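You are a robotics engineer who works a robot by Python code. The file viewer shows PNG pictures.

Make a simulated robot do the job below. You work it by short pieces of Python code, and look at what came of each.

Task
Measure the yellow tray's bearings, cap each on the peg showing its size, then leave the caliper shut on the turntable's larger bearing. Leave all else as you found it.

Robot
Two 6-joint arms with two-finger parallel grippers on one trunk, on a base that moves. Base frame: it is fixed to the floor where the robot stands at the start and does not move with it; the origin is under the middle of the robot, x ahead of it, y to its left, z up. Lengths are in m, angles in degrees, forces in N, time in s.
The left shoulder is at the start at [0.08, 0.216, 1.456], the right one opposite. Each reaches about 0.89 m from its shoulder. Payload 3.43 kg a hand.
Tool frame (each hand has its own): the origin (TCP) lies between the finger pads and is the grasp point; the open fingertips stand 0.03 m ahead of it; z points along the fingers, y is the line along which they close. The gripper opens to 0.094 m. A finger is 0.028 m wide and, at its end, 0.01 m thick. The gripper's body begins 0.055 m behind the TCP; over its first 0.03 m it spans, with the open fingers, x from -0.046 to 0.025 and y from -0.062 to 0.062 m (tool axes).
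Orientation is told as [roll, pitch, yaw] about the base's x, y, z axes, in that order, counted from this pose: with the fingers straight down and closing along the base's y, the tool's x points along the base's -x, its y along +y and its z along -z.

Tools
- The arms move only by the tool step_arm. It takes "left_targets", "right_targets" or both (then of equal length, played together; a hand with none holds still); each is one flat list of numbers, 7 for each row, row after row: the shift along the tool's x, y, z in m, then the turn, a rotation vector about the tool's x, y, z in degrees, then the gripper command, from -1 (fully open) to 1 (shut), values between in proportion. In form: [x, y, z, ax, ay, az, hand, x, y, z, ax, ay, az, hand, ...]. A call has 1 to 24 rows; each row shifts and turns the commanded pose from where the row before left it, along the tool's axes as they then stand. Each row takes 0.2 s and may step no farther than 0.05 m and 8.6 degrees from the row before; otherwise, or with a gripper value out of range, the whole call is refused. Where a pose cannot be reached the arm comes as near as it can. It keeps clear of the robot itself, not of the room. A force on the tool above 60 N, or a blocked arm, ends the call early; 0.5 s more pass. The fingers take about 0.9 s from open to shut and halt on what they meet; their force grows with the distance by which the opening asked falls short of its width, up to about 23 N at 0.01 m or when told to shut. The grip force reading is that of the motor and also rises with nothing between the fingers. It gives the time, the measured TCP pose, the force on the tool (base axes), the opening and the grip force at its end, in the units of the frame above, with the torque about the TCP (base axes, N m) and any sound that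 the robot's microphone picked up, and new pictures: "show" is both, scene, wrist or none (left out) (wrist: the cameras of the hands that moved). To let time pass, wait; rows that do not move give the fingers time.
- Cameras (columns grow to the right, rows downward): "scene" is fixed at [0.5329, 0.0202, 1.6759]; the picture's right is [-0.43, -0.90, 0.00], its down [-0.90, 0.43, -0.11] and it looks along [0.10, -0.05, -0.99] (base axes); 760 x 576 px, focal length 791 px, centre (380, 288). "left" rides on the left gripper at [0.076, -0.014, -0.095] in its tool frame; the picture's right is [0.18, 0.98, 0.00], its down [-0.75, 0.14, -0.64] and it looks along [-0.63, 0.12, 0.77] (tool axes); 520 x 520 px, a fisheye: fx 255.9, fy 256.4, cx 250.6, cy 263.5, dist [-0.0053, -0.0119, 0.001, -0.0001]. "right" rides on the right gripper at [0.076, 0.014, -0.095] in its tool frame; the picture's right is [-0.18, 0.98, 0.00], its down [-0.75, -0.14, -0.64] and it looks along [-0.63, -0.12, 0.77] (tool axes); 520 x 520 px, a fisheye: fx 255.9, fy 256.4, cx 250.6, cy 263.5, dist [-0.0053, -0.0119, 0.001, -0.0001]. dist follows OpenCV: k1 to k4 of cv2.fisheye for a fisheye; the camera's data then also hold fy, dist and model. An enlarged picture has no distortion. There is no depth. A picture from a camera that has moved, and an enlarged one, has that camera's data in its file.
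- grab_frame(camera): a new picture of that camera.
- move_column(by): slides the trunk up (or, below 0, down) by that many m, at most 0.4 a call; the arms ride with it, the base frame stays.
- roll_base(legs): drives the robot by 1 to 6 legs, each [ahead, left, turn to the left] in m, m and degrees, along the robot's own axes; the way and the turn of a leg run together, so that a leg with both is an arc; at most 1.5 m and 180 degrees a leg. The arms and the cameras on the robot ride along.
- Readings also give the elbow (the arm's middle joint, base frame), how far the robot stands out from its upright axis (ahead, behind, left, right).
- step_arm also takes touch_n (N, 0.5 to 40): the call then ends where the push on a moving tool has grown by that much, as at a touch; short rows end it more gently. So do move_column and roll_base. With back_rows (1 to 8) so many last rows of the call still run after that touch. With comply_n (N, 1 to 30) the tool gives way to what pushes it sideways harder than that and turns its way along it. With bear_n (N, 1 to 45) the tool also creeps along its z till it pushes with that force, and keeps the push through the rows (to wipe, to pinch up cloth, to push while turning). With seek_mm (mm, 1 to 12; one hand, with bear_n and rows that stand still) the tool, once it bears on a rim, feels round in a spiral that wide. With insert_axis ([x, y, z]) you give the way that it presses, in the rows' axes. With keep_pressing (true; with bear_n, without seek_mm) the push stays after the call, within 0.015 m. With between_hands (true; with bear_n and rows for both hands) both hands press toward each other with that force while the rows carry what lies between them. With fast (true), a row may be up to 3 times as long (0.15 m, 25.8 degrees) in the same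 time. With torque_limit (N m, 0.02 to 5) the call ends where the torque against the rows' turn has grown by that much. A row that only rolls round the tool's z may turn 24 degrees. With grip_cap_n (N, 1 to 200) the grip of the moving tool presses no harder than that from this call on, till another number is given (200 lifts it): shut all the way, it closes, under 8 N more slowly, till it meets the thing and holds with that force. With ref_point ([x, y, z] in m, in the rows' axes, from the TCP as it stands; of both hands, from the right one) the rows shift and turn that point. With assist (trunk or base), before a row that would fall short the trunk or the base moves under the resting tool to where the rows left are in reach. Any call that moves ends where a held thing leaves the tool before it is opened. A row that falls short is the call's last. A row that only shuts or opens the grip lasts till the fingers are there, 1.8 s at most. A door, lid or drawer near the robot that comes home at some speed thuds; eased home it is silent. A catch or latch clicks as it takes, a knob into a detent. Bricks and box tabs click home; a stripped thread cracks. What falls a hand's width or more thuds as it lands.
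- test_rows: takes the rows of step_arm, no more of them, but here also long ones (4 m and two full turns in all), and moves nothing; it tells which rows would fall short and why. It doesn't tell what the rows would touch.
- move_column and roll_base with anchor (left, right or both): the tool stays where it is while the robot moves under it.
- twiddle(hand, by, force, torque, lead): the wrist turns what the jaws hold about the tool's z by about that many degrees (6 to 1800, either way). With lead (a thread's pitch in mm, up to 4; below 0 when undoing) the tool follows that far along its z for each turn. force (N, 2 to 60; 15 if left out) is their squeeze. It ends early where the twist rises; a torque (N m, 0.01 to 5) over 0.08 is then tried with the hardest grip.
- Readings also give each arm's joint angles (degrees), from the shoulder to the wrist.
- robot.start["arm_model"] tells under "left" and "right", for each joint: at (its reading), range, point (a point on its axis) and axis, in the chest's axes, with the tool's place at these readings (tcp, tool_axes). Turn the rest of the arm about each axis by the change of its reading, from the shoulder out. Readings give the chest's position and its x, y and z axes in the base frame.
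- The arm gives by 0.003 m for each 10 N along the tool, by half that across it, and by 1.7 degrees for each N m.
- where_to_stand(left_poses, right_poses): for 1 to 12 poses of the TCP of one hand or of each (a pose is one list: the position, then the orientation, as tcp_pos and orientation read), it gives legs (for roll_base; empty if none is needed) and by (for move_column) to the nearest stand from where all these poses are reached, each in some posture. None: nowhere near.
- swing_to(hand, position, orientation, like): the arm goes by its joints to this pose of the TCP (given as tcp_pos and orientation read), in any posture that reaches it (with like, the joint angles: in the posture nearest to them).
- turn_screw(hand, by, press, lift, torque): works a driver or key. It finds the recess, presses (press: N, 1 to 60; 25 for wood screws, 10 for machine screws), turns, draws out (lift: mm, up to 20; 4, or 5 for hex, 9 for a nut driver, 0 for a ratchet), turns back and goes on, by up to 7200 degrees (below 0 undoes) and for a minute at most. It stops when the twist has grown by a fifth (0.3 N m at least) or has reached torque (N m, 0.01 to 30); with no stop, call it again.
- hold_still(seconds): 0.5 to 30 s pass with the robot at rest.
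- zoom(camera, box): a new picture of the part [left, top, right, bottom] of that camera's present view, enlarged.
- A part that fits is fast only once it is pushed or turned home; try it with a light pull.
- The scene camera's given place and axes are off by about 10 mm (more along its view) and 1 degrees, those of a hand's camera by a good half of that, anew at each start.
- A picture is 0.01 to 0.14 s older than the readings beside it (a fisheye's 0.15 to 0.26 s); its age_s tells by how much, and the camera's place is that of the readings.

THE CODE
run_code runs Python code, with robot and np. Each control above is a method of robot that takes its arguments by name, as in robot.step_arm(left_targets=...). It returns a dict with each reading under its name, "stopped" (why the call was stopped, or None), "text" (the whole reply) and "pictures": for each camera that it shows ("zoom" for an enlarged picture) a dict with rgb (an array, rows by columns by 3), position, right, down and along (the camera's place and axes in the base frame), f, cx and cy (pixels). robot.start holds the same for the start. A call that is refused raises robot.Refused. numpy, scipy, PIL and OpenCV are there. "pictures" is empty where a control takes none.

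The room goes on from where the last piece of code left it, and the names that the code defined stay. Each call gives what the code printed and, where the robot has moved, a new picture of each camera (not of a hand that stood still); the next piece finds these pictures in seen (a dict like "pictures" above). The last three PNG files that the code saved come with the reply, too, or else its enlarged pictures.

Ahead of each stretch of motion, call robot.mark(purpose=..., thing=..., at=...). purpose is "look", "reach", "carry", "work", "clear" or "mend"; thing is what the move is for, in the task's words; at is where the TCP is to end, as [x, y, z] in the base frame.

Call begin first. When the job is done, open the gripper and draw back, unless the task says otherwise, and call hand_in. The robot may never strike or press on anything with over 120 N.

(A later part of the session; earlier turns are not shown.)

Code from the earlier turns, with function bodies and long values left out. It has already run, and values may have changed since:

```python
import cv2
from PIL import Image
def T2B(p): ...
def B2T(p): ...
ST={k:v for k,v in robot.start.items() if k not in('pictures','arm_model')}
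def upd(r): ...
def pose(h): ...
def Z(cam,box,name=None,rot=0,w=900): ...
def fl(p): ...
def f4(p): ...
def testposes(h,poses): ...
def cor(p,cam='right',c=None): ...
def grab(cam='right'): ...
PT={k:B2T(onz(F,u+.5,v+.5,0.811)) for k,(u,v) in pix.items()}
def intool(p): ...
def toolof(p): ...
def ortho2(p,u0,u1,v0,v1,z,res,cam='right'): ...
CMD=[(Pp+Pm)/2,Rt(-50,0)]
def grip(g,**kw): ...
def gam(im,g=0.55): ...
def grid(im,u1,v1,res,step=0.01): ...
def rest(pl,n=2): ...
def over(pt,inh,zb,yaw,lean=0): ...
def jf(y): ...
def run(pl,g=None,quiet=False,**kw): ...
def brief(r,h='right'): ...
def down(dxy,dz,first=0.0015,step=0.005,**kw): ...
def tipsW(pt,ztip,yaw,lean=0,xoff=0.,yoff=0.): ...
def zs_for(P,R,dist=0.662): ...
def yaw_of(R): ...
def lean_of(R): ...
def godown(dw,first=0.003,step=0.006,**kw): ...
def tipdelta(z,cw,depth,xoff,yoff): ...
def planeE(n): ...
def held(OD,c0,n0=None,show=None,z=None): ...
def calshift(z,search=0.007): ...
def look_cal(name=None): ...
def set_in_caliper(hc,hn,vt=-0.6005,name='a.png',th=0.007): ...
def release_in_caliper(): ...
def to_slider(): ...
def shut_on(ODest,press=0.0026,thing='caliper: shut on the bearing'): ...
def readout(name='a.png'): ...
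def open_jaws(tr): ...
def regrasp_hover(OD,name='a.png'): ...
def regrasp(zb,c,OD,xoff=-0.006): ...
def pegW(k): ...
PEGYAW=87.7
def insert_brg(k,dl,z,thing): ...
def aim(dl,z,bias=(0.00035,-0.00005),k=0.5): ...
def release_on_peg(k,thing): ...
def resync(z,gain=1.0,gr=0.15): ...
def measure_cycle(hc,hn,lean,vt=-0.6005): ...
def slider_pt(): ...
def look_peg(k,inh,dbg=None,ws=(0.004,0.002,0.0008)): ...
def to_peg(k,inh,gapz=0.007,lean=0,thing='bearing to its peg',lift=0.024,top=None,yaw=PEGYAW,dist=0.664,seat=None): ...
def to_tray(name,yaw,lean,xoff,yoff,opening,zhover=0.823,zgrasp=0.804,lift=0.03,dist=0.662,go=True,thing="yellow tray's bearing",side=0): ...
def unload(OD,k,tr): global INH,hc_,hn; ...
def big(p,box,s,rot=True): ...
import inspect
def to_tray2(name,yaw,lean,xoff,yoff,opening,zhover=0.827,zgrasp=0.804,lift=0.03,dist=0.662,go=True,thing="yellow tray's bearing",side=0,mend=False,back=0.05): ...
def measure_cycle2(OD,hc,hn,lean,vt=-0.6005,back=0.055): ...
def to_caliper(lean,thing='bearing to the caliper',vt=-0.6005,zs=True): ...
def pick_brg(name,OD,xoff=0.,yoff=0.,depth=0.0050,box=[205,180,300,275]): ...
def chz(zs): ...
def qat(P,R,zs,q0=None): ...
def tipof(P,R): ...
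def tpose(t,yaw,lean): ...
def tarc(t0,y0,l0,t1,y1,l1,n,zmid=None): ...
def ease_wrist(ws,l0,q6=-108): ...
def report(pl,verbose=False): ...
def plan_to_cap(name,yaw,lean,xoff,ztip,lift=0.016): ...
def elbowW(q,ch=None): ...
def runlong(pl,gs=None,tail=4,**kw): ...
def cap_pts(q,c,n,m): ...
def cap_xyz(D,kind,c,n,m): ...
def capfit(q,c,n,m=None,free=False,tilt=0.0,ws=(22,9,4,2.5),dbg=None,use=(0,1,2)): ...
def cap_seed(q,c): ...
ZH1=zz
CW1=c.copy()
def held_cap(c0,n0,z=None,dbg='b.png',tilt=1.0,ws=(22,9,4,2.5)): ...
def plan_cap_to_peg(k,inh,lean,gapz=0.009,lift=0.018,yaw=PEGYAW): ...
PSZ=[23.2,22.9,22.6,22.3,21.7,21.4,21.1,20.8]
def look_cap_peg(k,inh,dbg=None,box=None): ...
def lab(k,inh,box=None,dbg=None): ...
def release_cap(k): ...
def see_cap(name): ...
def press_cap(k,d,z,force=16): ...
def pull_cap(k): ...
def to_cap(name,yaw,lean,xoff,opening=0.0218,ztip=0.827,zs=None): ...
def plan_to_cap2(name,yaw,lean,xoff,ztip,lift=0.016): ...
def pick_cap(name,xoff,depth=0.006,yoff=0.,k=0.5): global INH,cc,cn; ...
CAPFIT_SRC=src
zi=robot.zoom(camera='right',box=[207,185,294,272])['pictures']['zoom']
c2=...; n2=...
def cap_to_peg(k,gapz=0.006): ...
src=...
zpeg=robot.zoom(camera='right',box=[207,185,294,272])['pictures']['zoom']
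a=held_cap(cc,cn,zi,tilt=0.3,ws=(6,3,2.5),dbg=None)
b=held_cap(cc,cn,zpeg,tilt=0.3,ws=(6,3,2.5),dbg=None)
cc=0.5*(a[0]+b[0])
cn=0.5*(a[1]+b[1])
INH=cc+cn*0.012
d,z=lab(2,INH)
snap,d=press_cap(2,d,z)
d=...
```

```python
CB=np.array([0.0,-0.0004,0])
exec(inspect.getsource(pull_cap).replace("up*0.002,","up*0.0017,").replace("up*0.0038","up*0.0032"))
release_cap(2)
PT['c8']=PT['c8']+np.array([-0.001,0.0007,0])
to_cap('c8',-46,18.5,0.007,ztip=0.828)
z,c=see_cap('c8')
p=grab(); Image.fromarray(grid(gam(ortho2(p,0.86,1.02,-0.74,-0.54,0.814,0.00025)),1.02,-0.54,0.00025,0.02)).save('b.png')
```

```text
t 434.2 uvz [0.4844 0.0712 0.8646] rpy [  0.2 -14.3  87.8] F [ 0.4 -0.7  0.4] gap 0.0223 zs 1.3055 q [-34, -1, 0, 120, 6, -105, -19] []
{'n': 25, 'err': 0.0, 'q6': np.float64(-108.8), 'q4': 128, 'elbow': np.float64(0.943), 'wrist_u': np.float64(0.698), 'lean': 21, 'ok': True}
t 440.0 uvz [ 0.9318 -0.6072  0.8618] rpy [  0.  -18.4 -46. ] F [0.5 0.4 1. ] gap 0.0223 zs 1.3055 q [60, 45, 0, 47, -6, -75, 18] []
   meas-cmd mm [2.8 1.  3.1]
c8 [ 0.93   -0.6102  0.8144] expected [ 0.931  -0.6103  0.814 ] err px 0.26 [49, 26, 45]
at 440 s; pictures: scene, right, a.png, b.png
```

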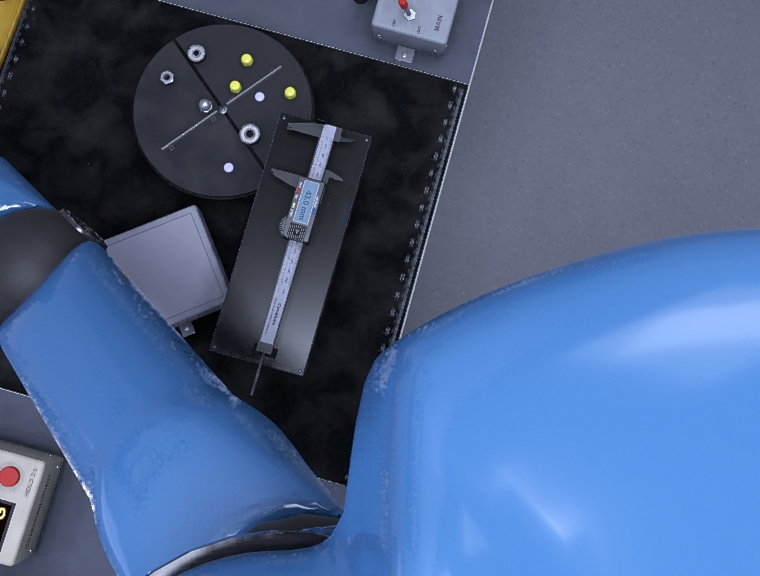

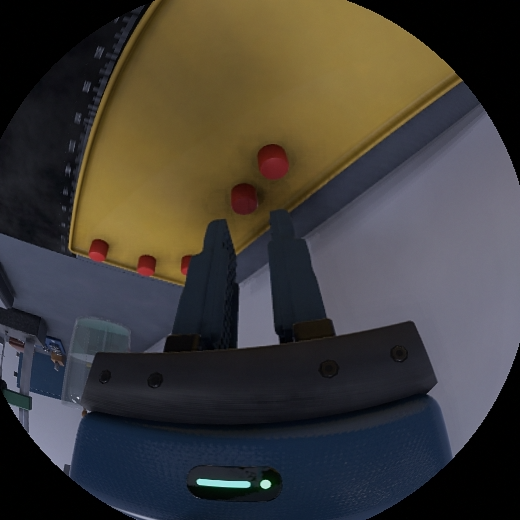

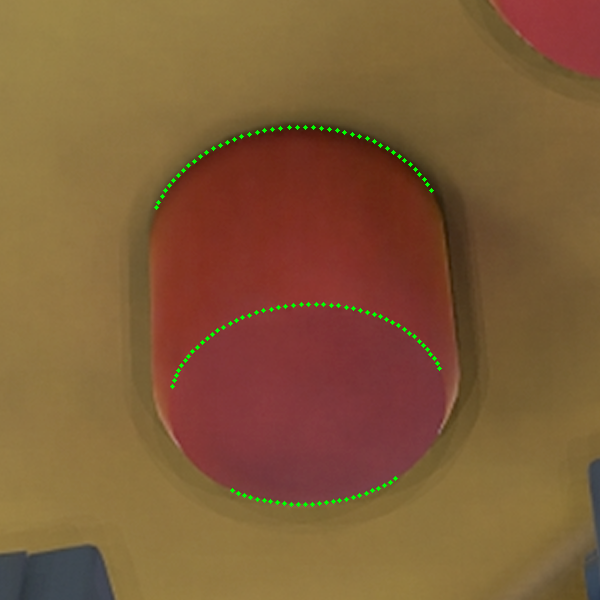

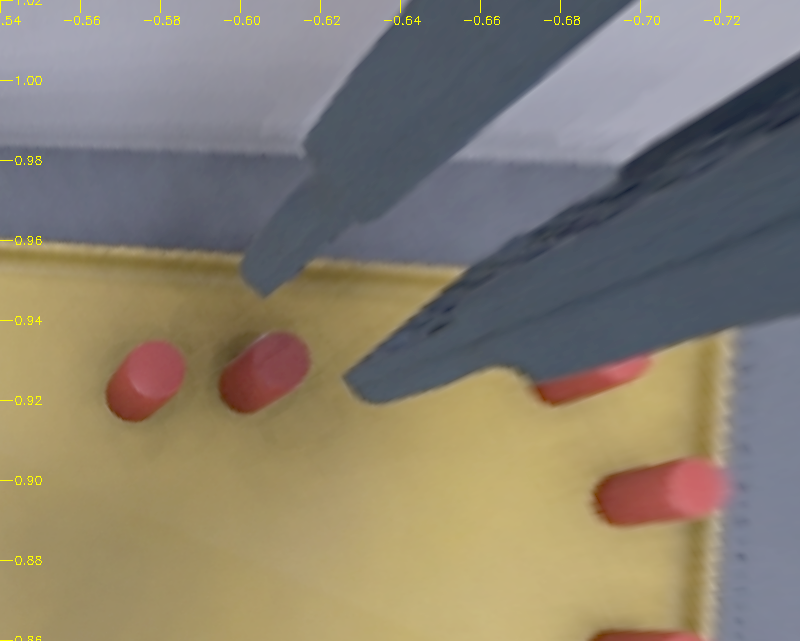

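```python
exec(inspect.getsource(pick_cap).replace("ws=(30,14,6,3,2.5))","ws=(30,14,6,3,2.5),tilt=0.3)"))
pick_cap('c8',0.007,0.0066)
d,z=cap_to_peg(3)
```

```text
c8 [ 0.93   -0.6102  0.8143] expected [ 0.931  -0.6103  0.814 ] err px 0.27 [49, 26, 45]
move mm [ -1.1  -1.  -20.4] lag [1.8 1.5 2.1]
t 441.7 uvz [ 0.9284 -0.6102  0.8393] rpy [  0.  -18.4 -45.8] F [0.4 0.3 0.2] gap 0.0223 zs 1.3055 q [60, 46, 0, 42, -6, -71, 19] []
   meas-cmd mm [-0.1 -1.4  0.4]
t 442.5 uvz [ 0.928  -0.6098  0.8393] rpy [  0.  -18.4 -45.8] F [ 0.1  0.1 -0.4] gap 0.0151 zs 1.3055 q [60, 46, 0, 42, -6, -71, 19] []
cap top mm [ 4.05 -0.64 25.32] tilt [12.8  2.3] mouth [ 6.66 -0.18 37.02] err px 0.48 [22, 26, 30]
Traceback (most recent call last):
  File "code135", line 3, in <module>
    pick_cap('c8',0.007,0.0066)
    ~~~~~~~~^^^^^^^^^^^^^^^^^^^
AssertionError
at 443 s; pictures: scene, right, a.png, b.png
```

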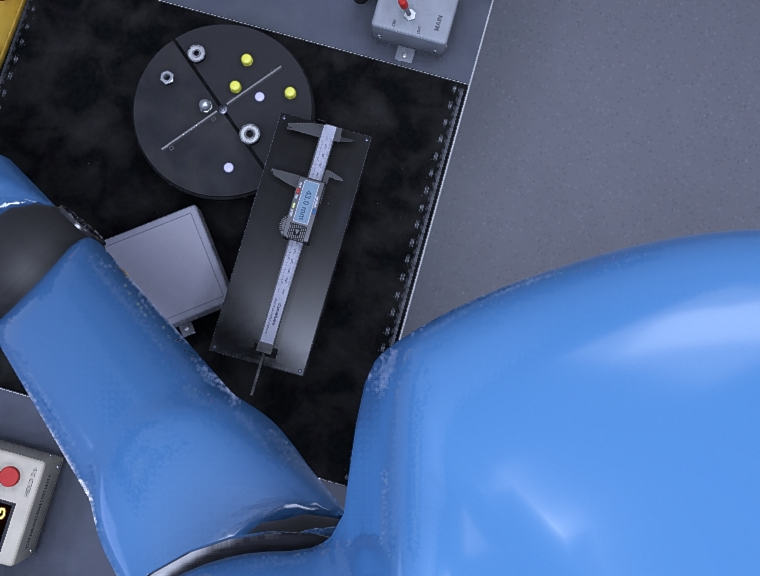

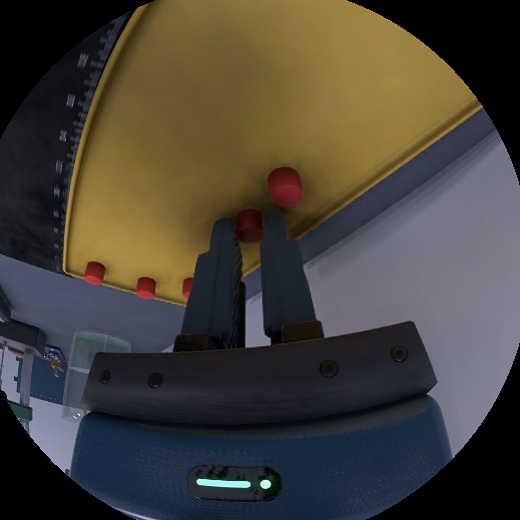

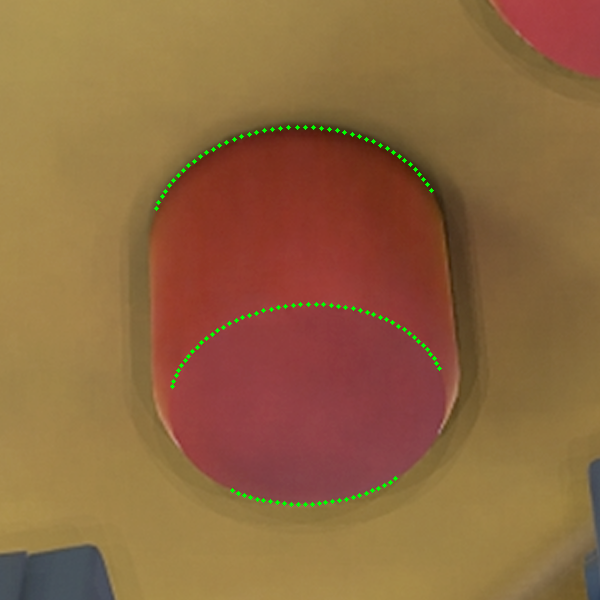

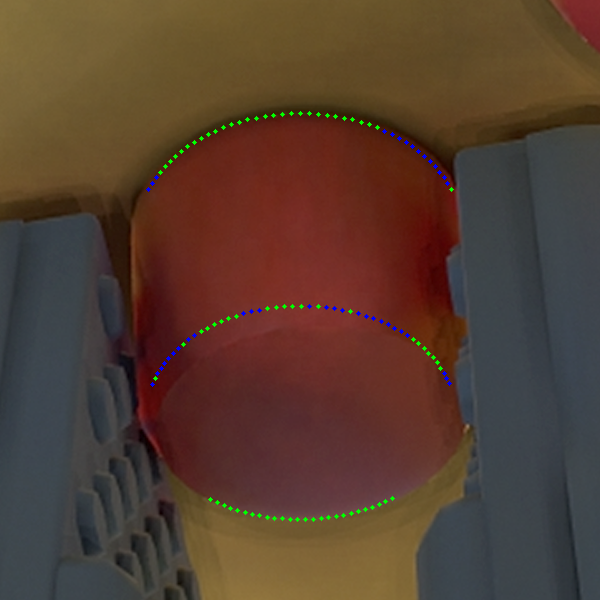

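```python
def held_cap(c0,n0,z=None,dbg='b.png',tilt=0.3,ws=(22,9,4,2.5)):
    z=z or robot.zoom(camera='right',box=[207,185,294,272])['pictures']['zoom']; q=cor(intool(z))
    c,nn,mm,e,cnt=capfit(q,c0,n0,tilt=0,ws=ws,use=(1,2))
    c,nn,mm,e,cnt=capfit(q,c,n0,tilt=tilt,dbg=dbg,ws=(3,2.5))
    print('cap top mm',(c*1000).round(2),'tilt',np.degrees(np.arctan2(nn[:2],nn[2])).round(1),'mouth',((c+nn*0.012)*1000).round(2),'err px',round(e,2),cnt)
    return c,nn,e
zi=robot.zoom(camera='right',box=[207,185,294,272])['pictures']['zoom']
n0=toolof(zi)[1].T@np.array([0,0,-1.])
cc,cn,e=held_cap([0.004,0,0.025],n0,zi)
assert e<0.3 and abs(cc[1])<0.0004
INH=cc+cn*0.012; resync(zi,0.6)
d,z=cap_to_peg(3)
```

```text
cap top mm [ 4.36 -0.07 23.96] tilt [18.2  0.2] mouth [ 8.11 -0.04 35.35] err px 0.14 [19, 26, 41]
{'n': 25, 'err': 0.0, 'q6': np.float64(-106.9), 'q4': 133, 'elbow': np.float64(0.942), 'wrist_u': np.float64(0.701), 'lean': 23, 'ok': True}
t 449.0 uvz [0.4859 0.1146 0.8767] rpy [  0.2 -18.4  87.5] F [-0.8 -1.1  0.1] gap 0.0151 zs 1.3055 q [-36, 4, 0, 116, 6, -102, -17] []
   meas-cmd mm [ 0.2 -0.9  0.6]
cap top mm [ 4.28 -0.08 24.04] tilt [18.3 -0. ] mouth [ 8.05 -0.09 35.43] err px 0.11 [32, 26, 39]
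peg-mouth mm [ 0.71  1.26 -7.45] 0.11 180 | pic-cmd [ 0.4 -1.1  1.1] meas-cmd [ 0.2 -0.9  0.6]
at 449 s; pictures: scene, right, a.png, b.png
```

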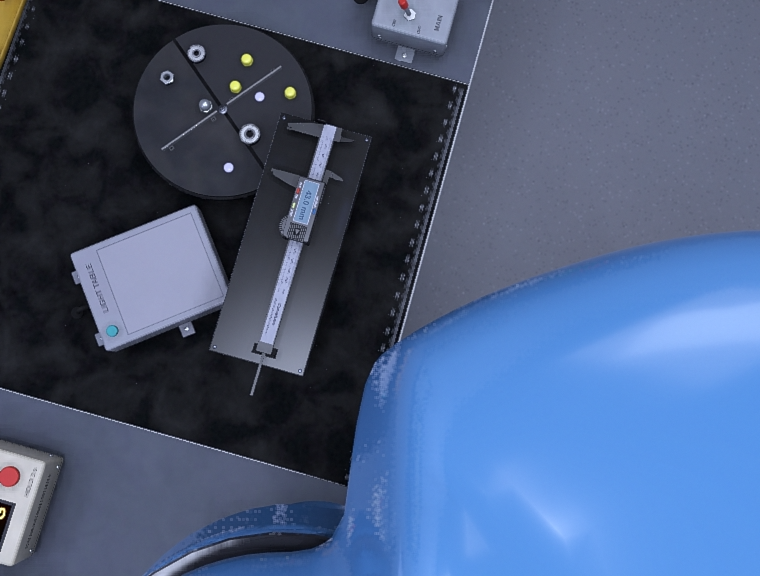

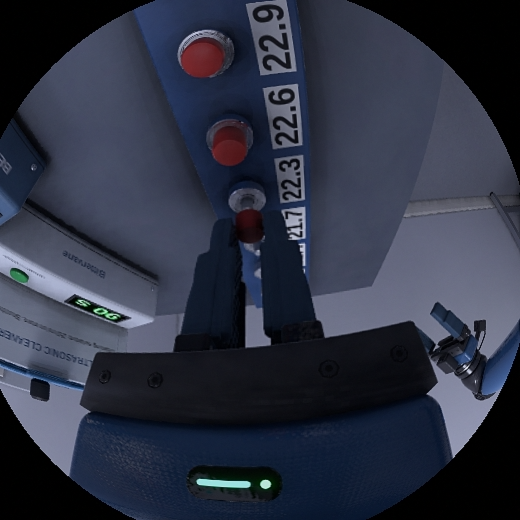

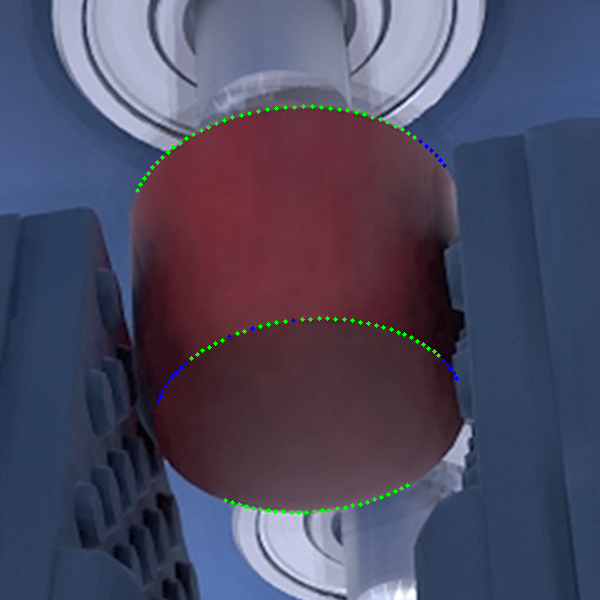

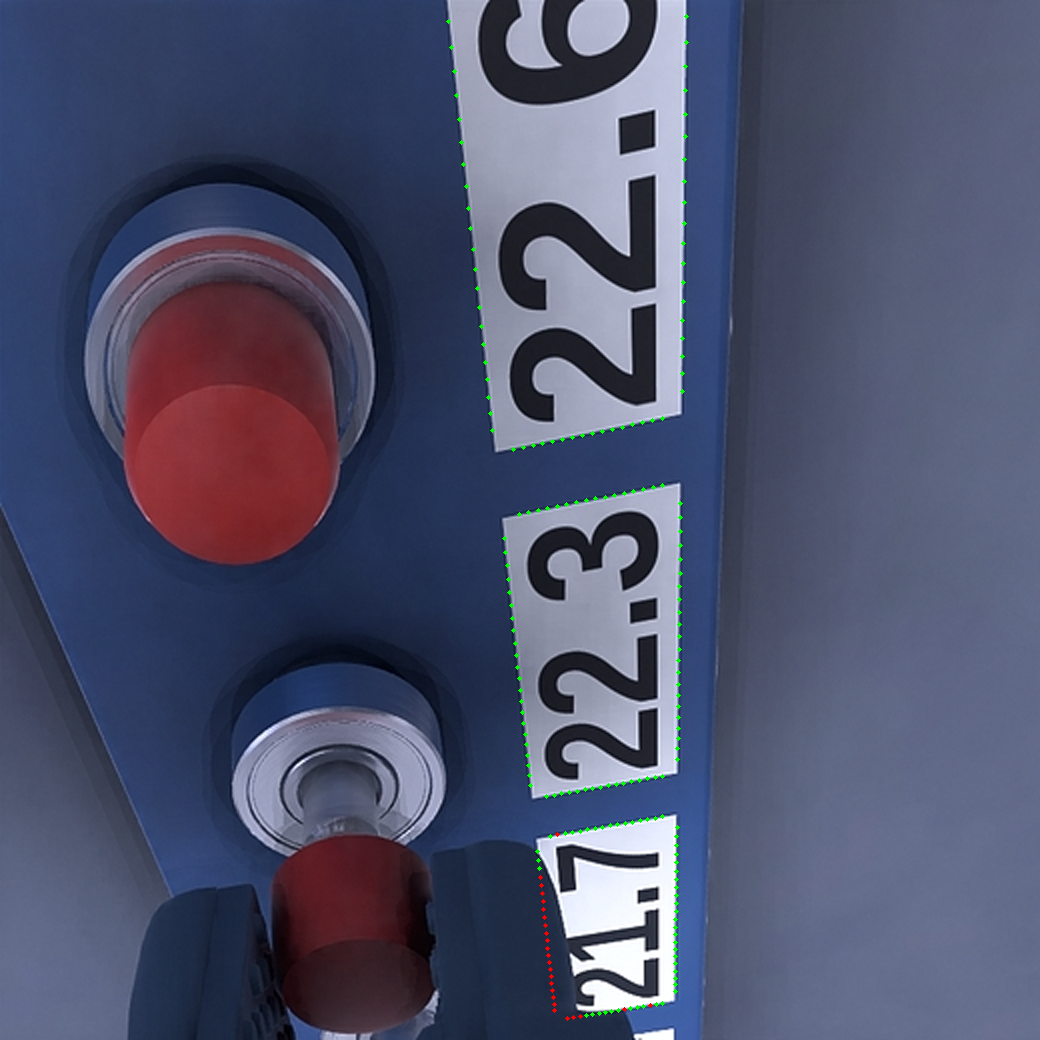

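```python
def press_cap(k,d,z,force=16):
    robot.mark(purpose='work',thing=f'red cap: press onto the {PSZ[k]} peg',at=fl(CMD[0]+T2B(d)-np.array([0,0,0.0072])))
    e=B2T(0.5*(toolof(z)[0]+pose('right')[0])-CMD[0])
    if np.hypot(*(d-CB)[:2])>0.0022:
        m=d-CB+0.3*e; m[2]=min(-0.001,d[2]+0.0030+0.4*e[2]); print('line up mm',(m*1000).round(1))
        P1=CMD[0]+T2B(m); r=run(rest([(CMD[0]+(P1-CMD[0])*[0.8,0.8,0.55],CMD[1]),(P1,CMD[1])],2),quiet=True)
        d,z=lab(k,INH); e=B2T(0.5*(toolof(z)[0]+pose('right')[0])-CMD[0])
    assert np.hypot(*(d-CB)[:2])<0.0022 and d[2]<0.0003
    m=(d-CB)*0.92+0.2*np.clip(e,-0.002,0.002); m[2]=d[2]-0.0072-0.008; print('press mm',(m*1000).round(1))
    r=godown(T2B(m),first=min(0.0015,max(0.0003,-d[2]-0.001)),step=0.003,touch_n=force)
    snap='snap' in r['text'] or 'click' in r['text']
    d,z=lab(k,INH); print('snap',snap)
    return snap,d
snap,d=press_cap(3,d,z)
if snap: F,d=pull_cap(3)
```

```text
press mm [  0.7   1.3 -22.7]
t 451.5 uvz [0.4873 0.117  0.863 ] rpy [  0.4 -18.7  87.3] F [-3.2  0.2  0.6] gap 0.0151 zs 1.3065 q [-36, 3, 0, 114, 7, -99, -18] ['heard: snap', "stopped in row 9 (right hand): the force on the tool changed by as much as was asked; the commanded pose now lies on the row's line, as far along as the tool got"]
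   meas-cmd mm [0.8 0.2 0. ]
peg-mouth mm [-0.1  -0.48  7.25] 0.09 166 | pic-cmd [-0.1 -1.1 -0.7] meas-cmd [0.8 0.2 0. ]
snap True
t 452.3 uvz [0.4872 0.1172 0.8631] rpy [ -0.1 -18.2  87.6] F [-2.8 -0.7 -2.4] gap 0.0151 zs 1.3056 q [-36, 3, 0, 114, 6, -100, -18] []
   meas-cmd mm [ 0.8  0.4 -3.1]
peg-mouth mm [-0.26 -0.44  7.3 ] 0.08 167 | pic-cmd [ 1.3  0.  -2.9] meas-cmd [ 0.8  0.4 -3.1]
at 452 s; pictures: scene, right, a.png
```

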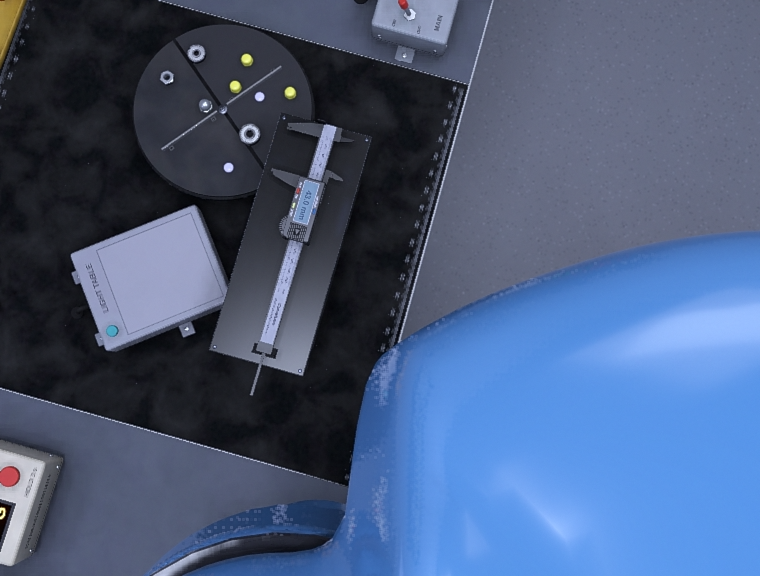

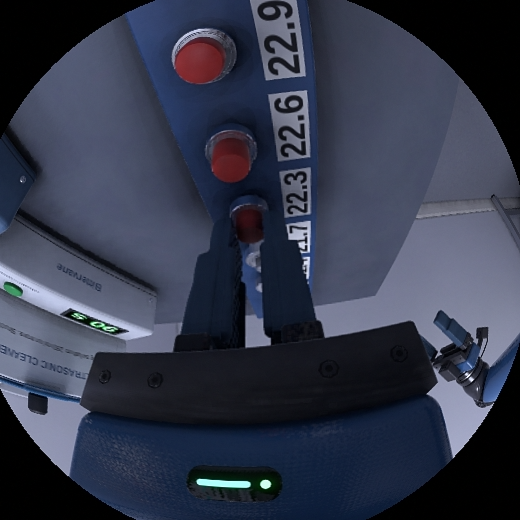

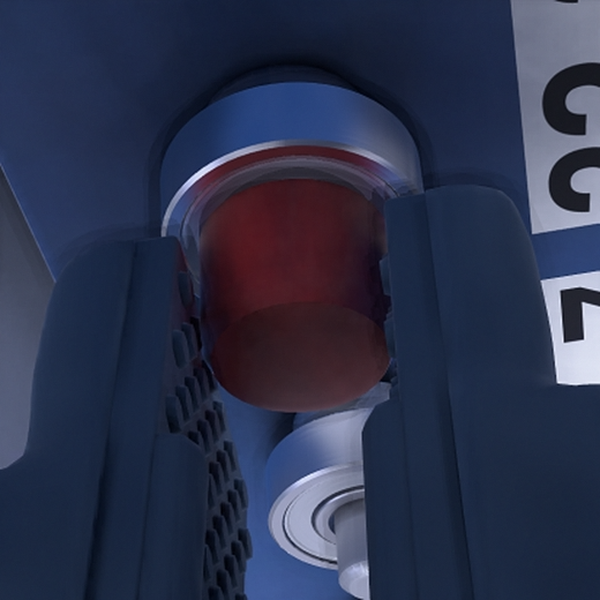

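```python
def pull_cap(k,h=0.0038):
    robot.mark(purpose='work',thing='red cap: light pull',at=fl(CMD[0]+np.array([0,0,0.002])))
    up=np.array([0,0,1.])
    r=run(rest([(CMD[0]+up*h*0.55,CMD[1]),(CMD[0]+up*h,CMD[1])],2))
    d,z=lab(k,INH); Z('right',[207,185,294,272],'a.png',w=600)
    return B2T(r['right_wrist_force']),d
def pick_cap(name,xoff,depth=0.0064,yoff=0.,k=0.5):
    global cc,cn,INH
    z,c=see_cap(name)
    e=0.5*(toolof(z)[0]+pose('right')[0])-CMD[0]
    resync(z,0.3); dw=tipdelta(z,c,depth,xoff,yoff)+k*np.clip(e,-0.003,0.003)*[0.6,0.6,1]; print('move mm',(B2T(dw)*1000).round(1),'lag',(B2T(e)*1000).round(1))
    r=godown(dw,touch_n=4); assert not r['stopped']
    r=grip(1); upd(robot.hold_still(seconds=0.5))
    zi=robot.zoom(camera='right',box=[207,185,294,272])['pictures']['zoom']
    P_,R_=toolof(zi); c0=R_.T@(c-P_); c0[1]=0
    cc,cn,e=held_cap(c0,R_.T@np.array([0,0,-1.]),zi,ws=(30,14,6,3,2.5))
    assert e<0.35 and abs(cc[1])<0.0005
    INH=cc+cn*0.012; resync(zi,0.6)
release_cap(3)
PT['c7']=np.array([0.9280,-0.579,0.814])
to_cap('c7',-24,14,0.005,ztip=0.827)
pick_cap('c7',0.005)
d,z=cap_to_peg(4)
```

```text
t 453.1 uvz [0.4883 0.1171 0.8649] rpy [ -0.1 -18.2  87.6] F [ 0.5 -0.4  0. ] gap 0.0223 zs 1.3056 q [-36, 3, 0, 114, 6, -100, -18] []
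{'n': 24, 'err': 0.0, 'q6': np.float64(-107.6), 'q4': 132, 'elbow': np.float64(0.942), 'wrist_u': np.float64(0.691), 'lean': 23, 'ok': True}
t 458.4 uvz [ 0.9257 -0.5774  0.8596] rpy [  0.2 -14.2 -24. ] F [-1.   0.5  0.7] gap 0.0223 zs 1.3061 q [60, 44, 0, 50, 1, -80, -4] []
   meas-cmd mm [-0.1  0.6  2.3]
c7 [ 0.9287 -0.5796  0.8161] expected [ 0.928 -0.579  0.814] err px 0.24 [49, 26, 45]
move mm [ -0.5   0.  -17.9] lag [0.7 0.2 1.8]
t 460.2 uvz [ 0.9262 -0.5785  0.8399] rpy [  0.2 -14.2 -24. ] F [ 0.1  0.7 -0.2] gap 0.0223 zs 1.3061 q [60, 44, 0, 47, 1, -77, -4] []
   meas-cmd mm [ 0.6 -0.6 -0.1]
t 460.9 uvz [ 0.9262 -0.5785  0.8401] rpy [  0.1 -14.  -23.9] F [-0.8  0.6  0.4] gap 0.0148 zs 1.3061 q [60, 44, 0, 46, 1, -77, -4] []
cap top mm [ 2.65 -0.06 24.28] tilt [13.7  0.1] mouth [ 5.49 -0.04 35.93] err px 0.17 [24, 26, 44]
{'n': 25, 'err': 0.0, 'q6': np.float64(-108.2), 'q4': 133, 'elbow': np.float64(0.942), 'wrist_u': np.float64(0.689), 'lean': 23, 'ok': True}
t 467.4 uvz [0.489  0.1609 0.8749] rpy [  0.1 -13.9  87.6] F [ 0.1 -0.2  0.4] gap 0.0148 zs 1.3061 q [-39, 12, 0, 105, 4, -104, -15] []
   meas-cmd mm [ 1.4  0.2 -1.3]
cap top mm [ 2.48 -0.09 24.47] tilt [13.9  0.1] mouth [ 5.36 -0.06 36.12] err px 0.12 [32, 26, 41]
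peg-mouth mm [-0.78  0.12 -4.39] 0.09 171 | pic-cmd [ 2.2 -0.4 -2.2] meas-cmd [ 1.4  0.2 -1.3]
at 467 s; pictures: scene, right, a.png, b.png
```

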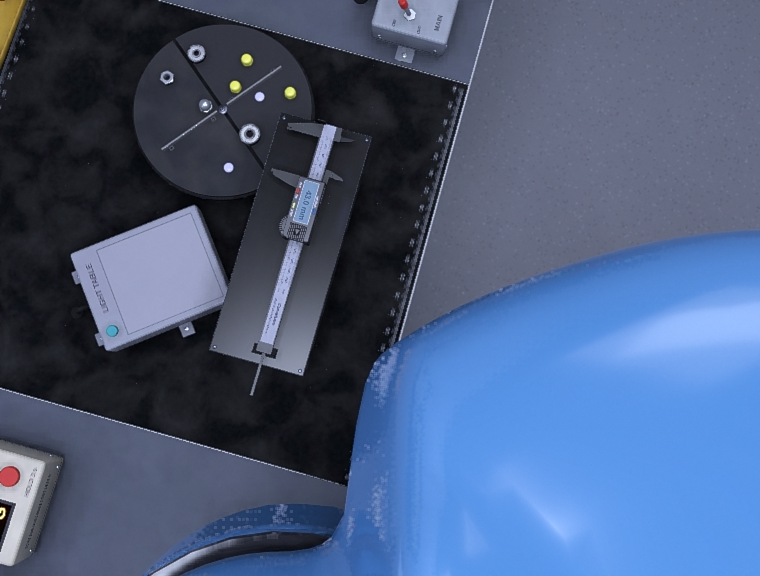

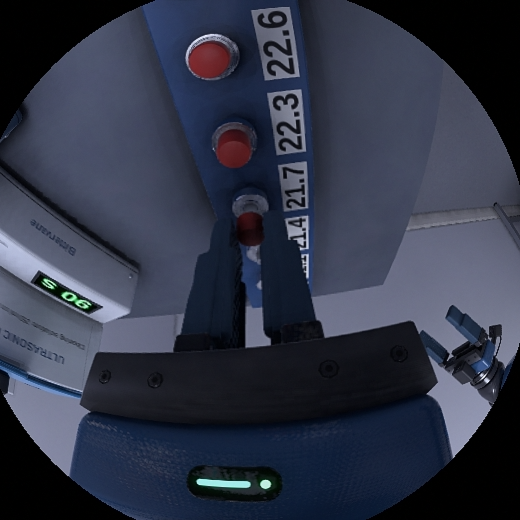

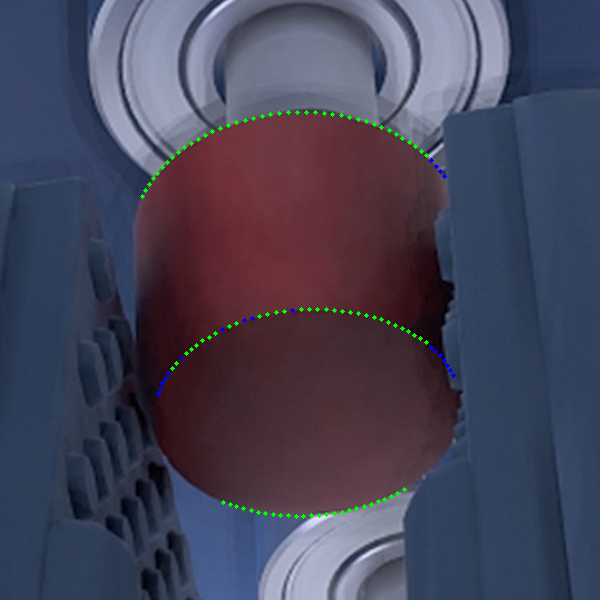

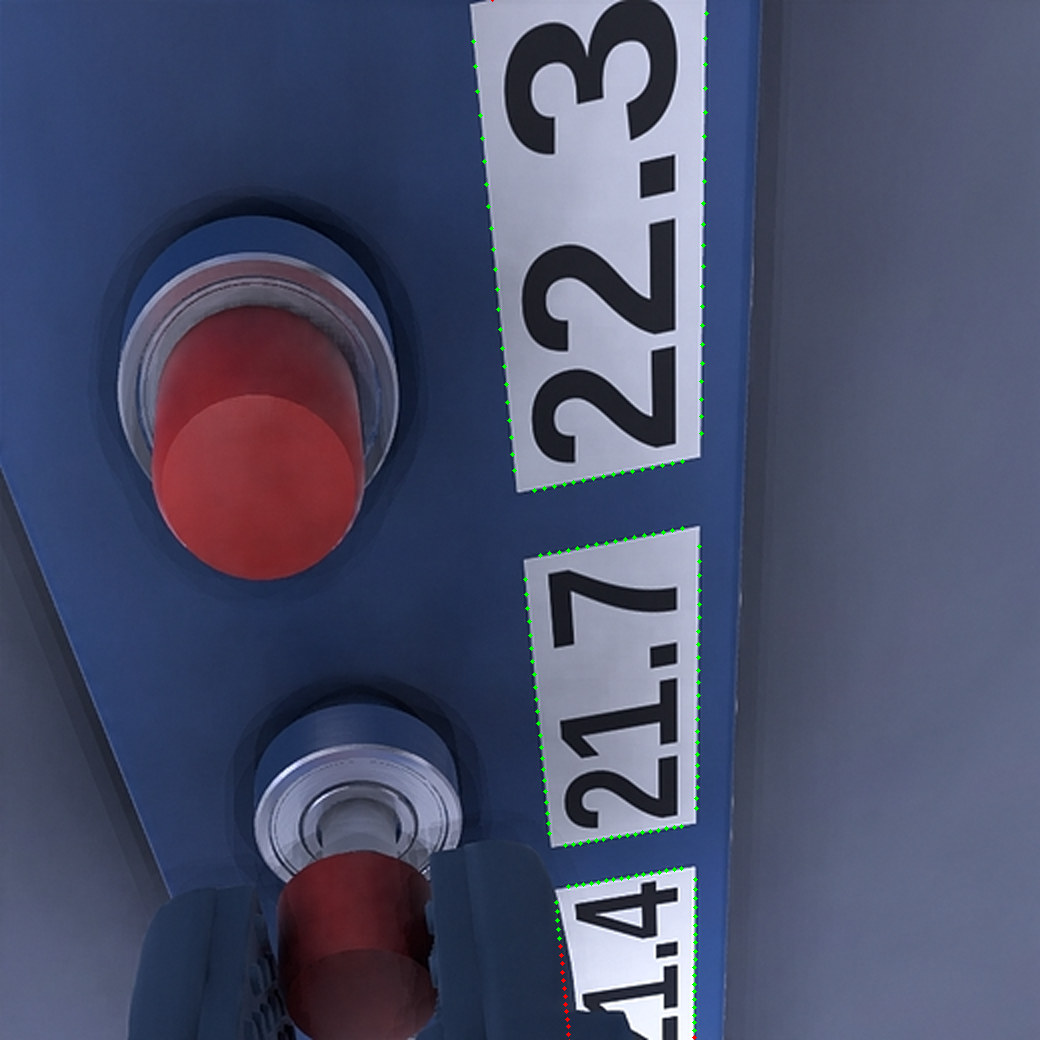

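```python
snap,d=press_cap(4,d,z)
if snap: F,d=pull_cap(4)
```

```text
press mm [ -0.4   0.5 -19.6]
t 469.2 uvz [0.4889 0.1621 0.8625] rpy [ -0.1 -14.2  87.8] F [ 3.1 -1.3 14.8] gap 0.0148 zs 1.307 q [-39, 12, 0, 104, 4, -102, -15] ['heard: snap']
   meas-cmd mm [1.7 1.  5.9]
peg-mouth mm [ 0.38 -0.34  6.23] 0.07 169 | pic-cmd [ 1.9 -1.   5.6] meas-cmd [1.7 1.  5.9]
snap True
t 470.1 uvz [0.489  0.1624 0.8625] rpy [ -0.1 -14.   87.7] F [ 2.7 -2.3  5.8] gap 0.0148 zs 1.3068 q [-39, 12, 0, 104, 4, -102, -15] []
   meas-cmd mm [1.8 1.2 2.1]
peg-mouth mm [-0.11 -0.3   7.27] 0.08 171 | pic-cmd [ 1.4 -0.1  1.7] meas-cmd [1.8 1.2 2.1]
at 470 s; pictures: scene, right, a.png
```

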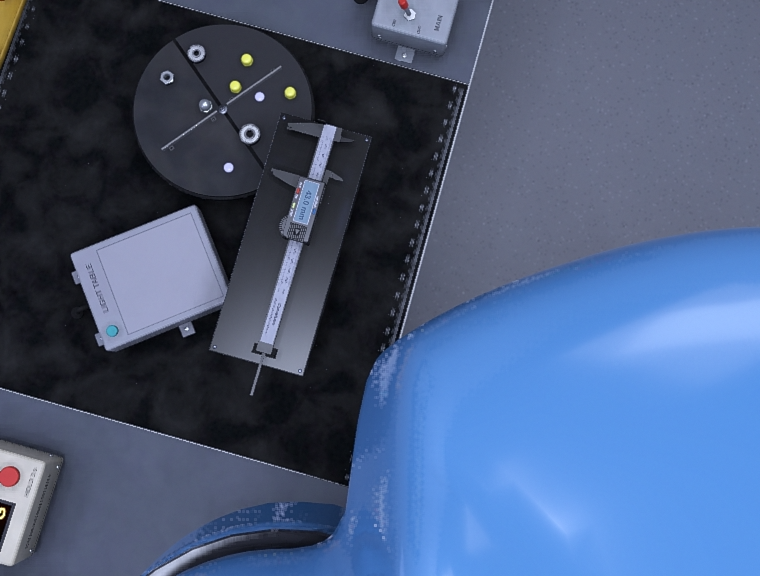

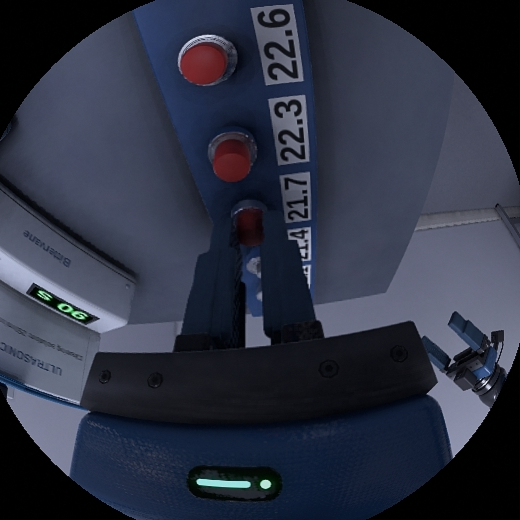

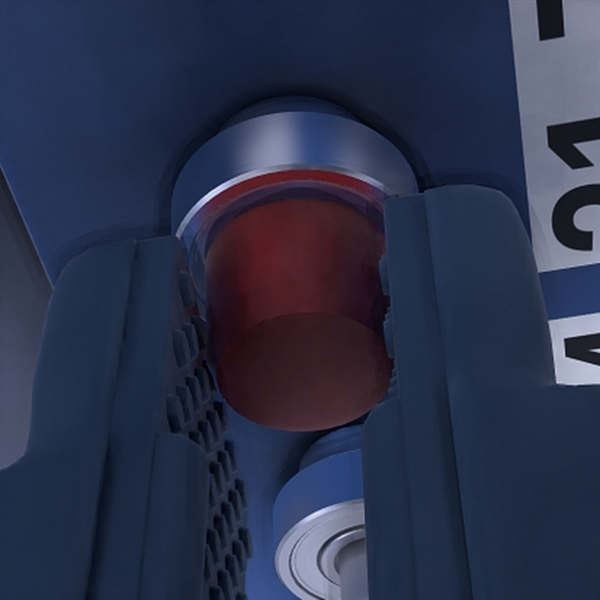

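```python
def pull_cap(k):
    Fz=ST['right_wrist_force'][2]; h=0.0038 if Fz<3 else (Fz+5.0)/2400
    robot.mark(purpose='work',thing='red cap: light pull',at=fl(pose('right')[0]+np.array([0,0,0.001])))
    up=np.array([0,0,1.])
    r=run(rest([(CMD[0]+up*h*0.55,CMD[1]),(CMD[0]+up*h,CMD[1])],2))
    d,z=lab(k,INH); Z('right',[207,185,294,272],'a.png',w=600)
    return B2T(r['right_wrist_force']),d
F,d=pull_cap(4)
```

```text
t 471.0 uvz [0.4891 0.1626 0.8625] rpy [ -0.2 -13.7  87.8] F [ 1.8 -1.2 -4.3] gap 0.0148 zs 1.3055 q [-39, 12, 0, 104, 4, -102, -15] []
   meas-cmd mm [ 1.9  1.4 -2.4]
peg-mouth mm [-0.14 -0.38  7.24] 0.08 168 | pic-cmd [ 0.3  0.1 -2.5] meas-cmd [ 1.9  1.4 -2.4]
at 471 s; pictures: scene, a.png
```

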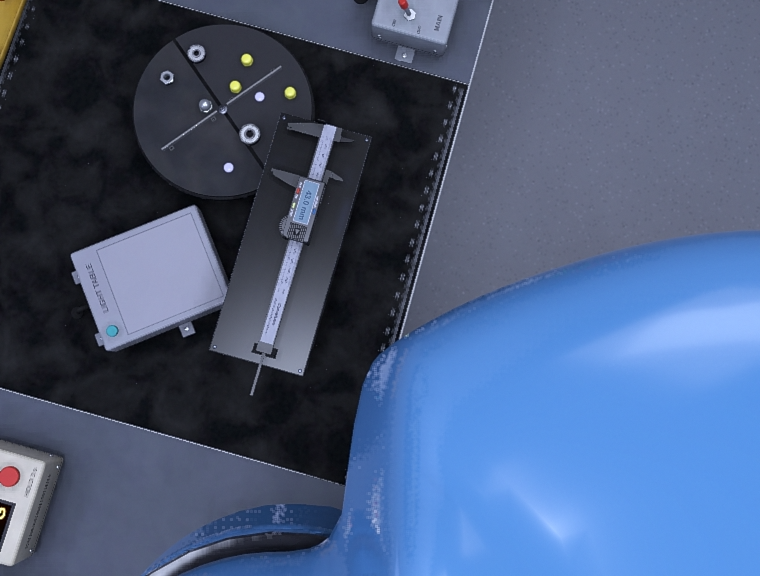

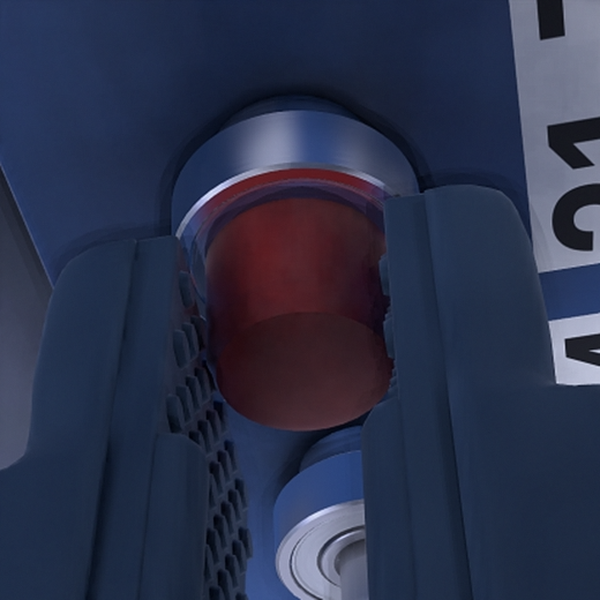

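```python
release_cap(4)
to_cap('c1',-46,17,0.006,ztip=0.828)
z,c=see_cap('c1')
p=grab()
def plan_view(p,c,yaw,xoff,opening,name,zl=0.806):
    u1,v1=c[0]+0.06,c[1]+0.06; res=0.00015
    im=gam(ortho2(p,c[0]-0.06,u1,c[1]-0.06,v1,zl,res)); f=np.array([np.cos(np.radians(yaw)),np.sin(np.radians(yaw))]); s=np.array([-f[1],f[0]])
    for sg in (1,-1):
        Q=np.array([c[:2]+f*(xoff+a)+s*sg*(opening/2+b) for a,b in ((-0.014,0),(0.014,0),(0.014,0.011),(-0.014,0.011))])
        cv2.polylines(im,[np.stack([(v1-Q[:,1])/res,(u1-Q[:,0])/res],1).astype(np.int32)],True,(0,255,255),1)
    Image.fromarray(grid(im,u1,v1,res,0.02)).save(name)
plan_view(p,B2T(c),-46,0.006,0.0222,'b.png')
```

```text
t 472.2 uvz [0.4865 0.1614 0.8628] rpy [ -0.3 -13.7  87.8] F [-1.1  0.  -0.2] gap 0.0217 zs 1.3056 q [-39, 12, 0, 104, 4, -102, -15] []
{'n': 27, 'err': 0.0, 'q6': np.float64(-107.4), 'q4': 132, 'elbow': np.float64(0.942), 'wrist_u': np.float64(0.704), 'lean': 23, 'ok': True}
t 478.6 uvz [ 0.8567 -0.7099  0.8577] rpy [ -0.1 -17.  -46. ] F [-0.4 -0.5 -0.2] gap 0.0217 zs 1.306 q [72, 46, 0, 47, -2, -75, 6] []
   meas-cmd mm [ 2.3 -0.1 -0.7]
c1 [ 0.8556 -0.7114  0.816 ] expected [ 0.8565 -0.712   0.814 ] err px 0.2 [29, 24, 45]
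at 479 s; pictures: scene, right, a.png, b.png
```

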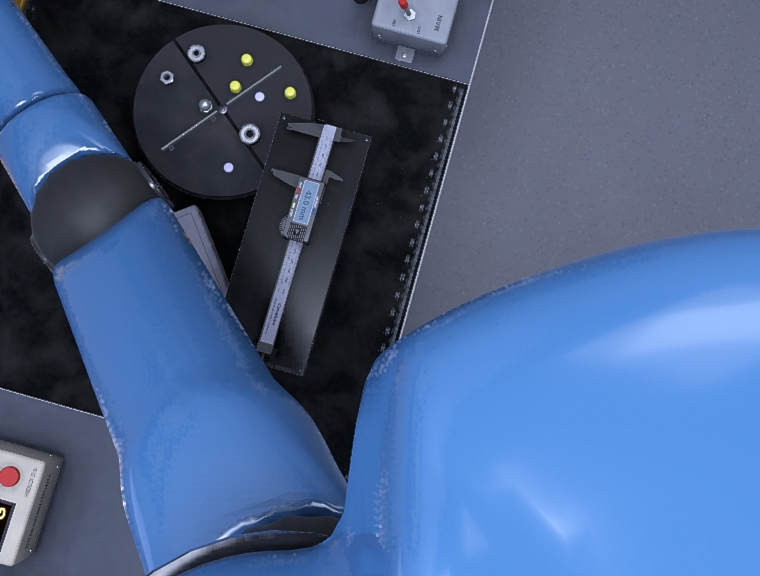

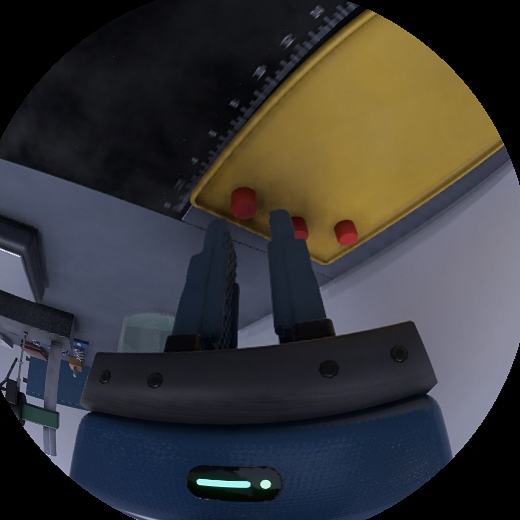

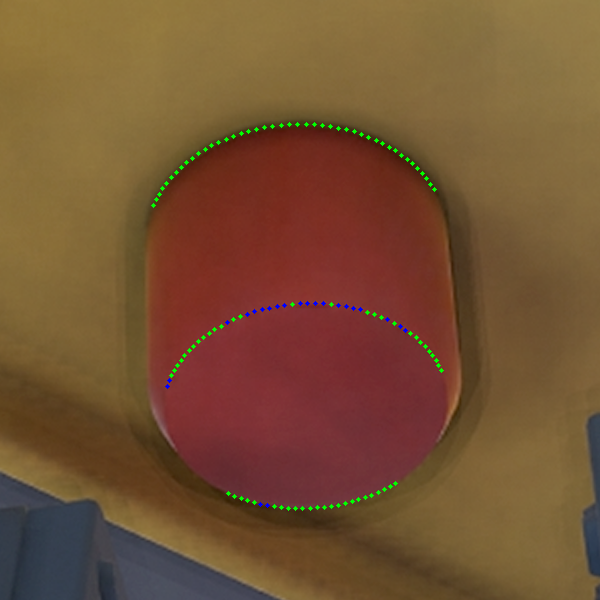

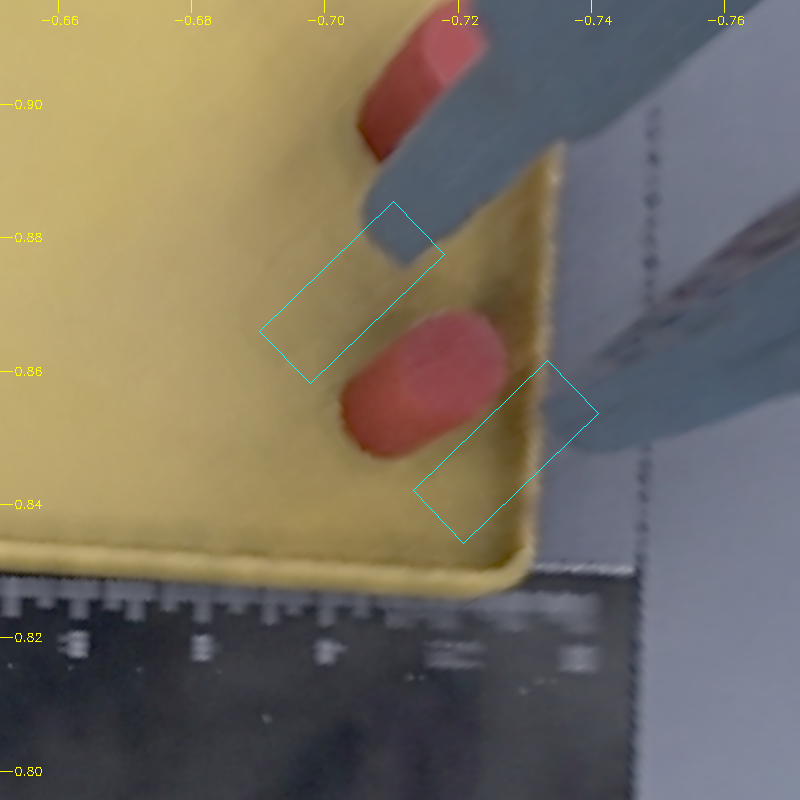

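```python
pick_cap('c1',0.0065,0.0058)
d,z=cap_to_peg(5)
```

```text
c1 [ 0.8556 -0.7114  0.8159] expected [ 0.8565 -0.712   0.814 ] err px 0.21 [38, 26, 45]
move mm [ -2.1  -0.3 -17.2] lag [ 2.2  0.6 -0.9]
t 480.2 uvz [ 0.8526 -0.7097  0.8425] rpy [ -0.1 -17.  -46. ] F [ 0.1 -0.3 -0.6] gap 0.0217 zs 1.3074 q [72, 45, 0, 44, -2, -73, 6] []
   meas-cmd mm [-0.5  0.2  1.5]
t 481.0 uvz [ 0.852  -0.7101  0.8407] rpy [ -0.1 -17.  -46. ] F [-0.2 -0.3 -0.3] gap 0.0151 zs 1.3074 q [72, 45, 0, 44, -2, -73, 6] []
cap top mm [ 4.79 -0.07 26.57] tilt [17.   0.5] mouth [ 8.3   0.03 38.05] err px 0.15 [21, 12, 44]
{'n': 28, 'err': 0.0, 'q6': np.float64(-108.0), 'q4': 132, 'elbow': np.float64(0.944), 'wrist_u': np.float64(0.692), 'lean': 22, 'ok': True}
t 488.5 uvz [0.4879 0.2061 0.8803] rpy [  0.  -17.1  87.7] F [-0.5  0.3  0.6] gap 0.015 zs 1.3074 q [-41, 17, 0, 99, 4, -99, -14] []
   meas-cmd mm [-1.6  0.5  1.5]
cap top mm [ 4.63 -0.09 26.79] tilt [16.9  0.2] mouth [ 8.12 -0.06 38.27] err px 0.11 [31, 26, 45]
peg-mouth mm [ 2.42 -0.08 -7.  ] 0.1 180 | pic-cmd [-1.1  1.5 -0.3] meas-cmd [-1.6  0.5  1.5]
at 488 s; pictures: scene, right, a.png, b.png
```

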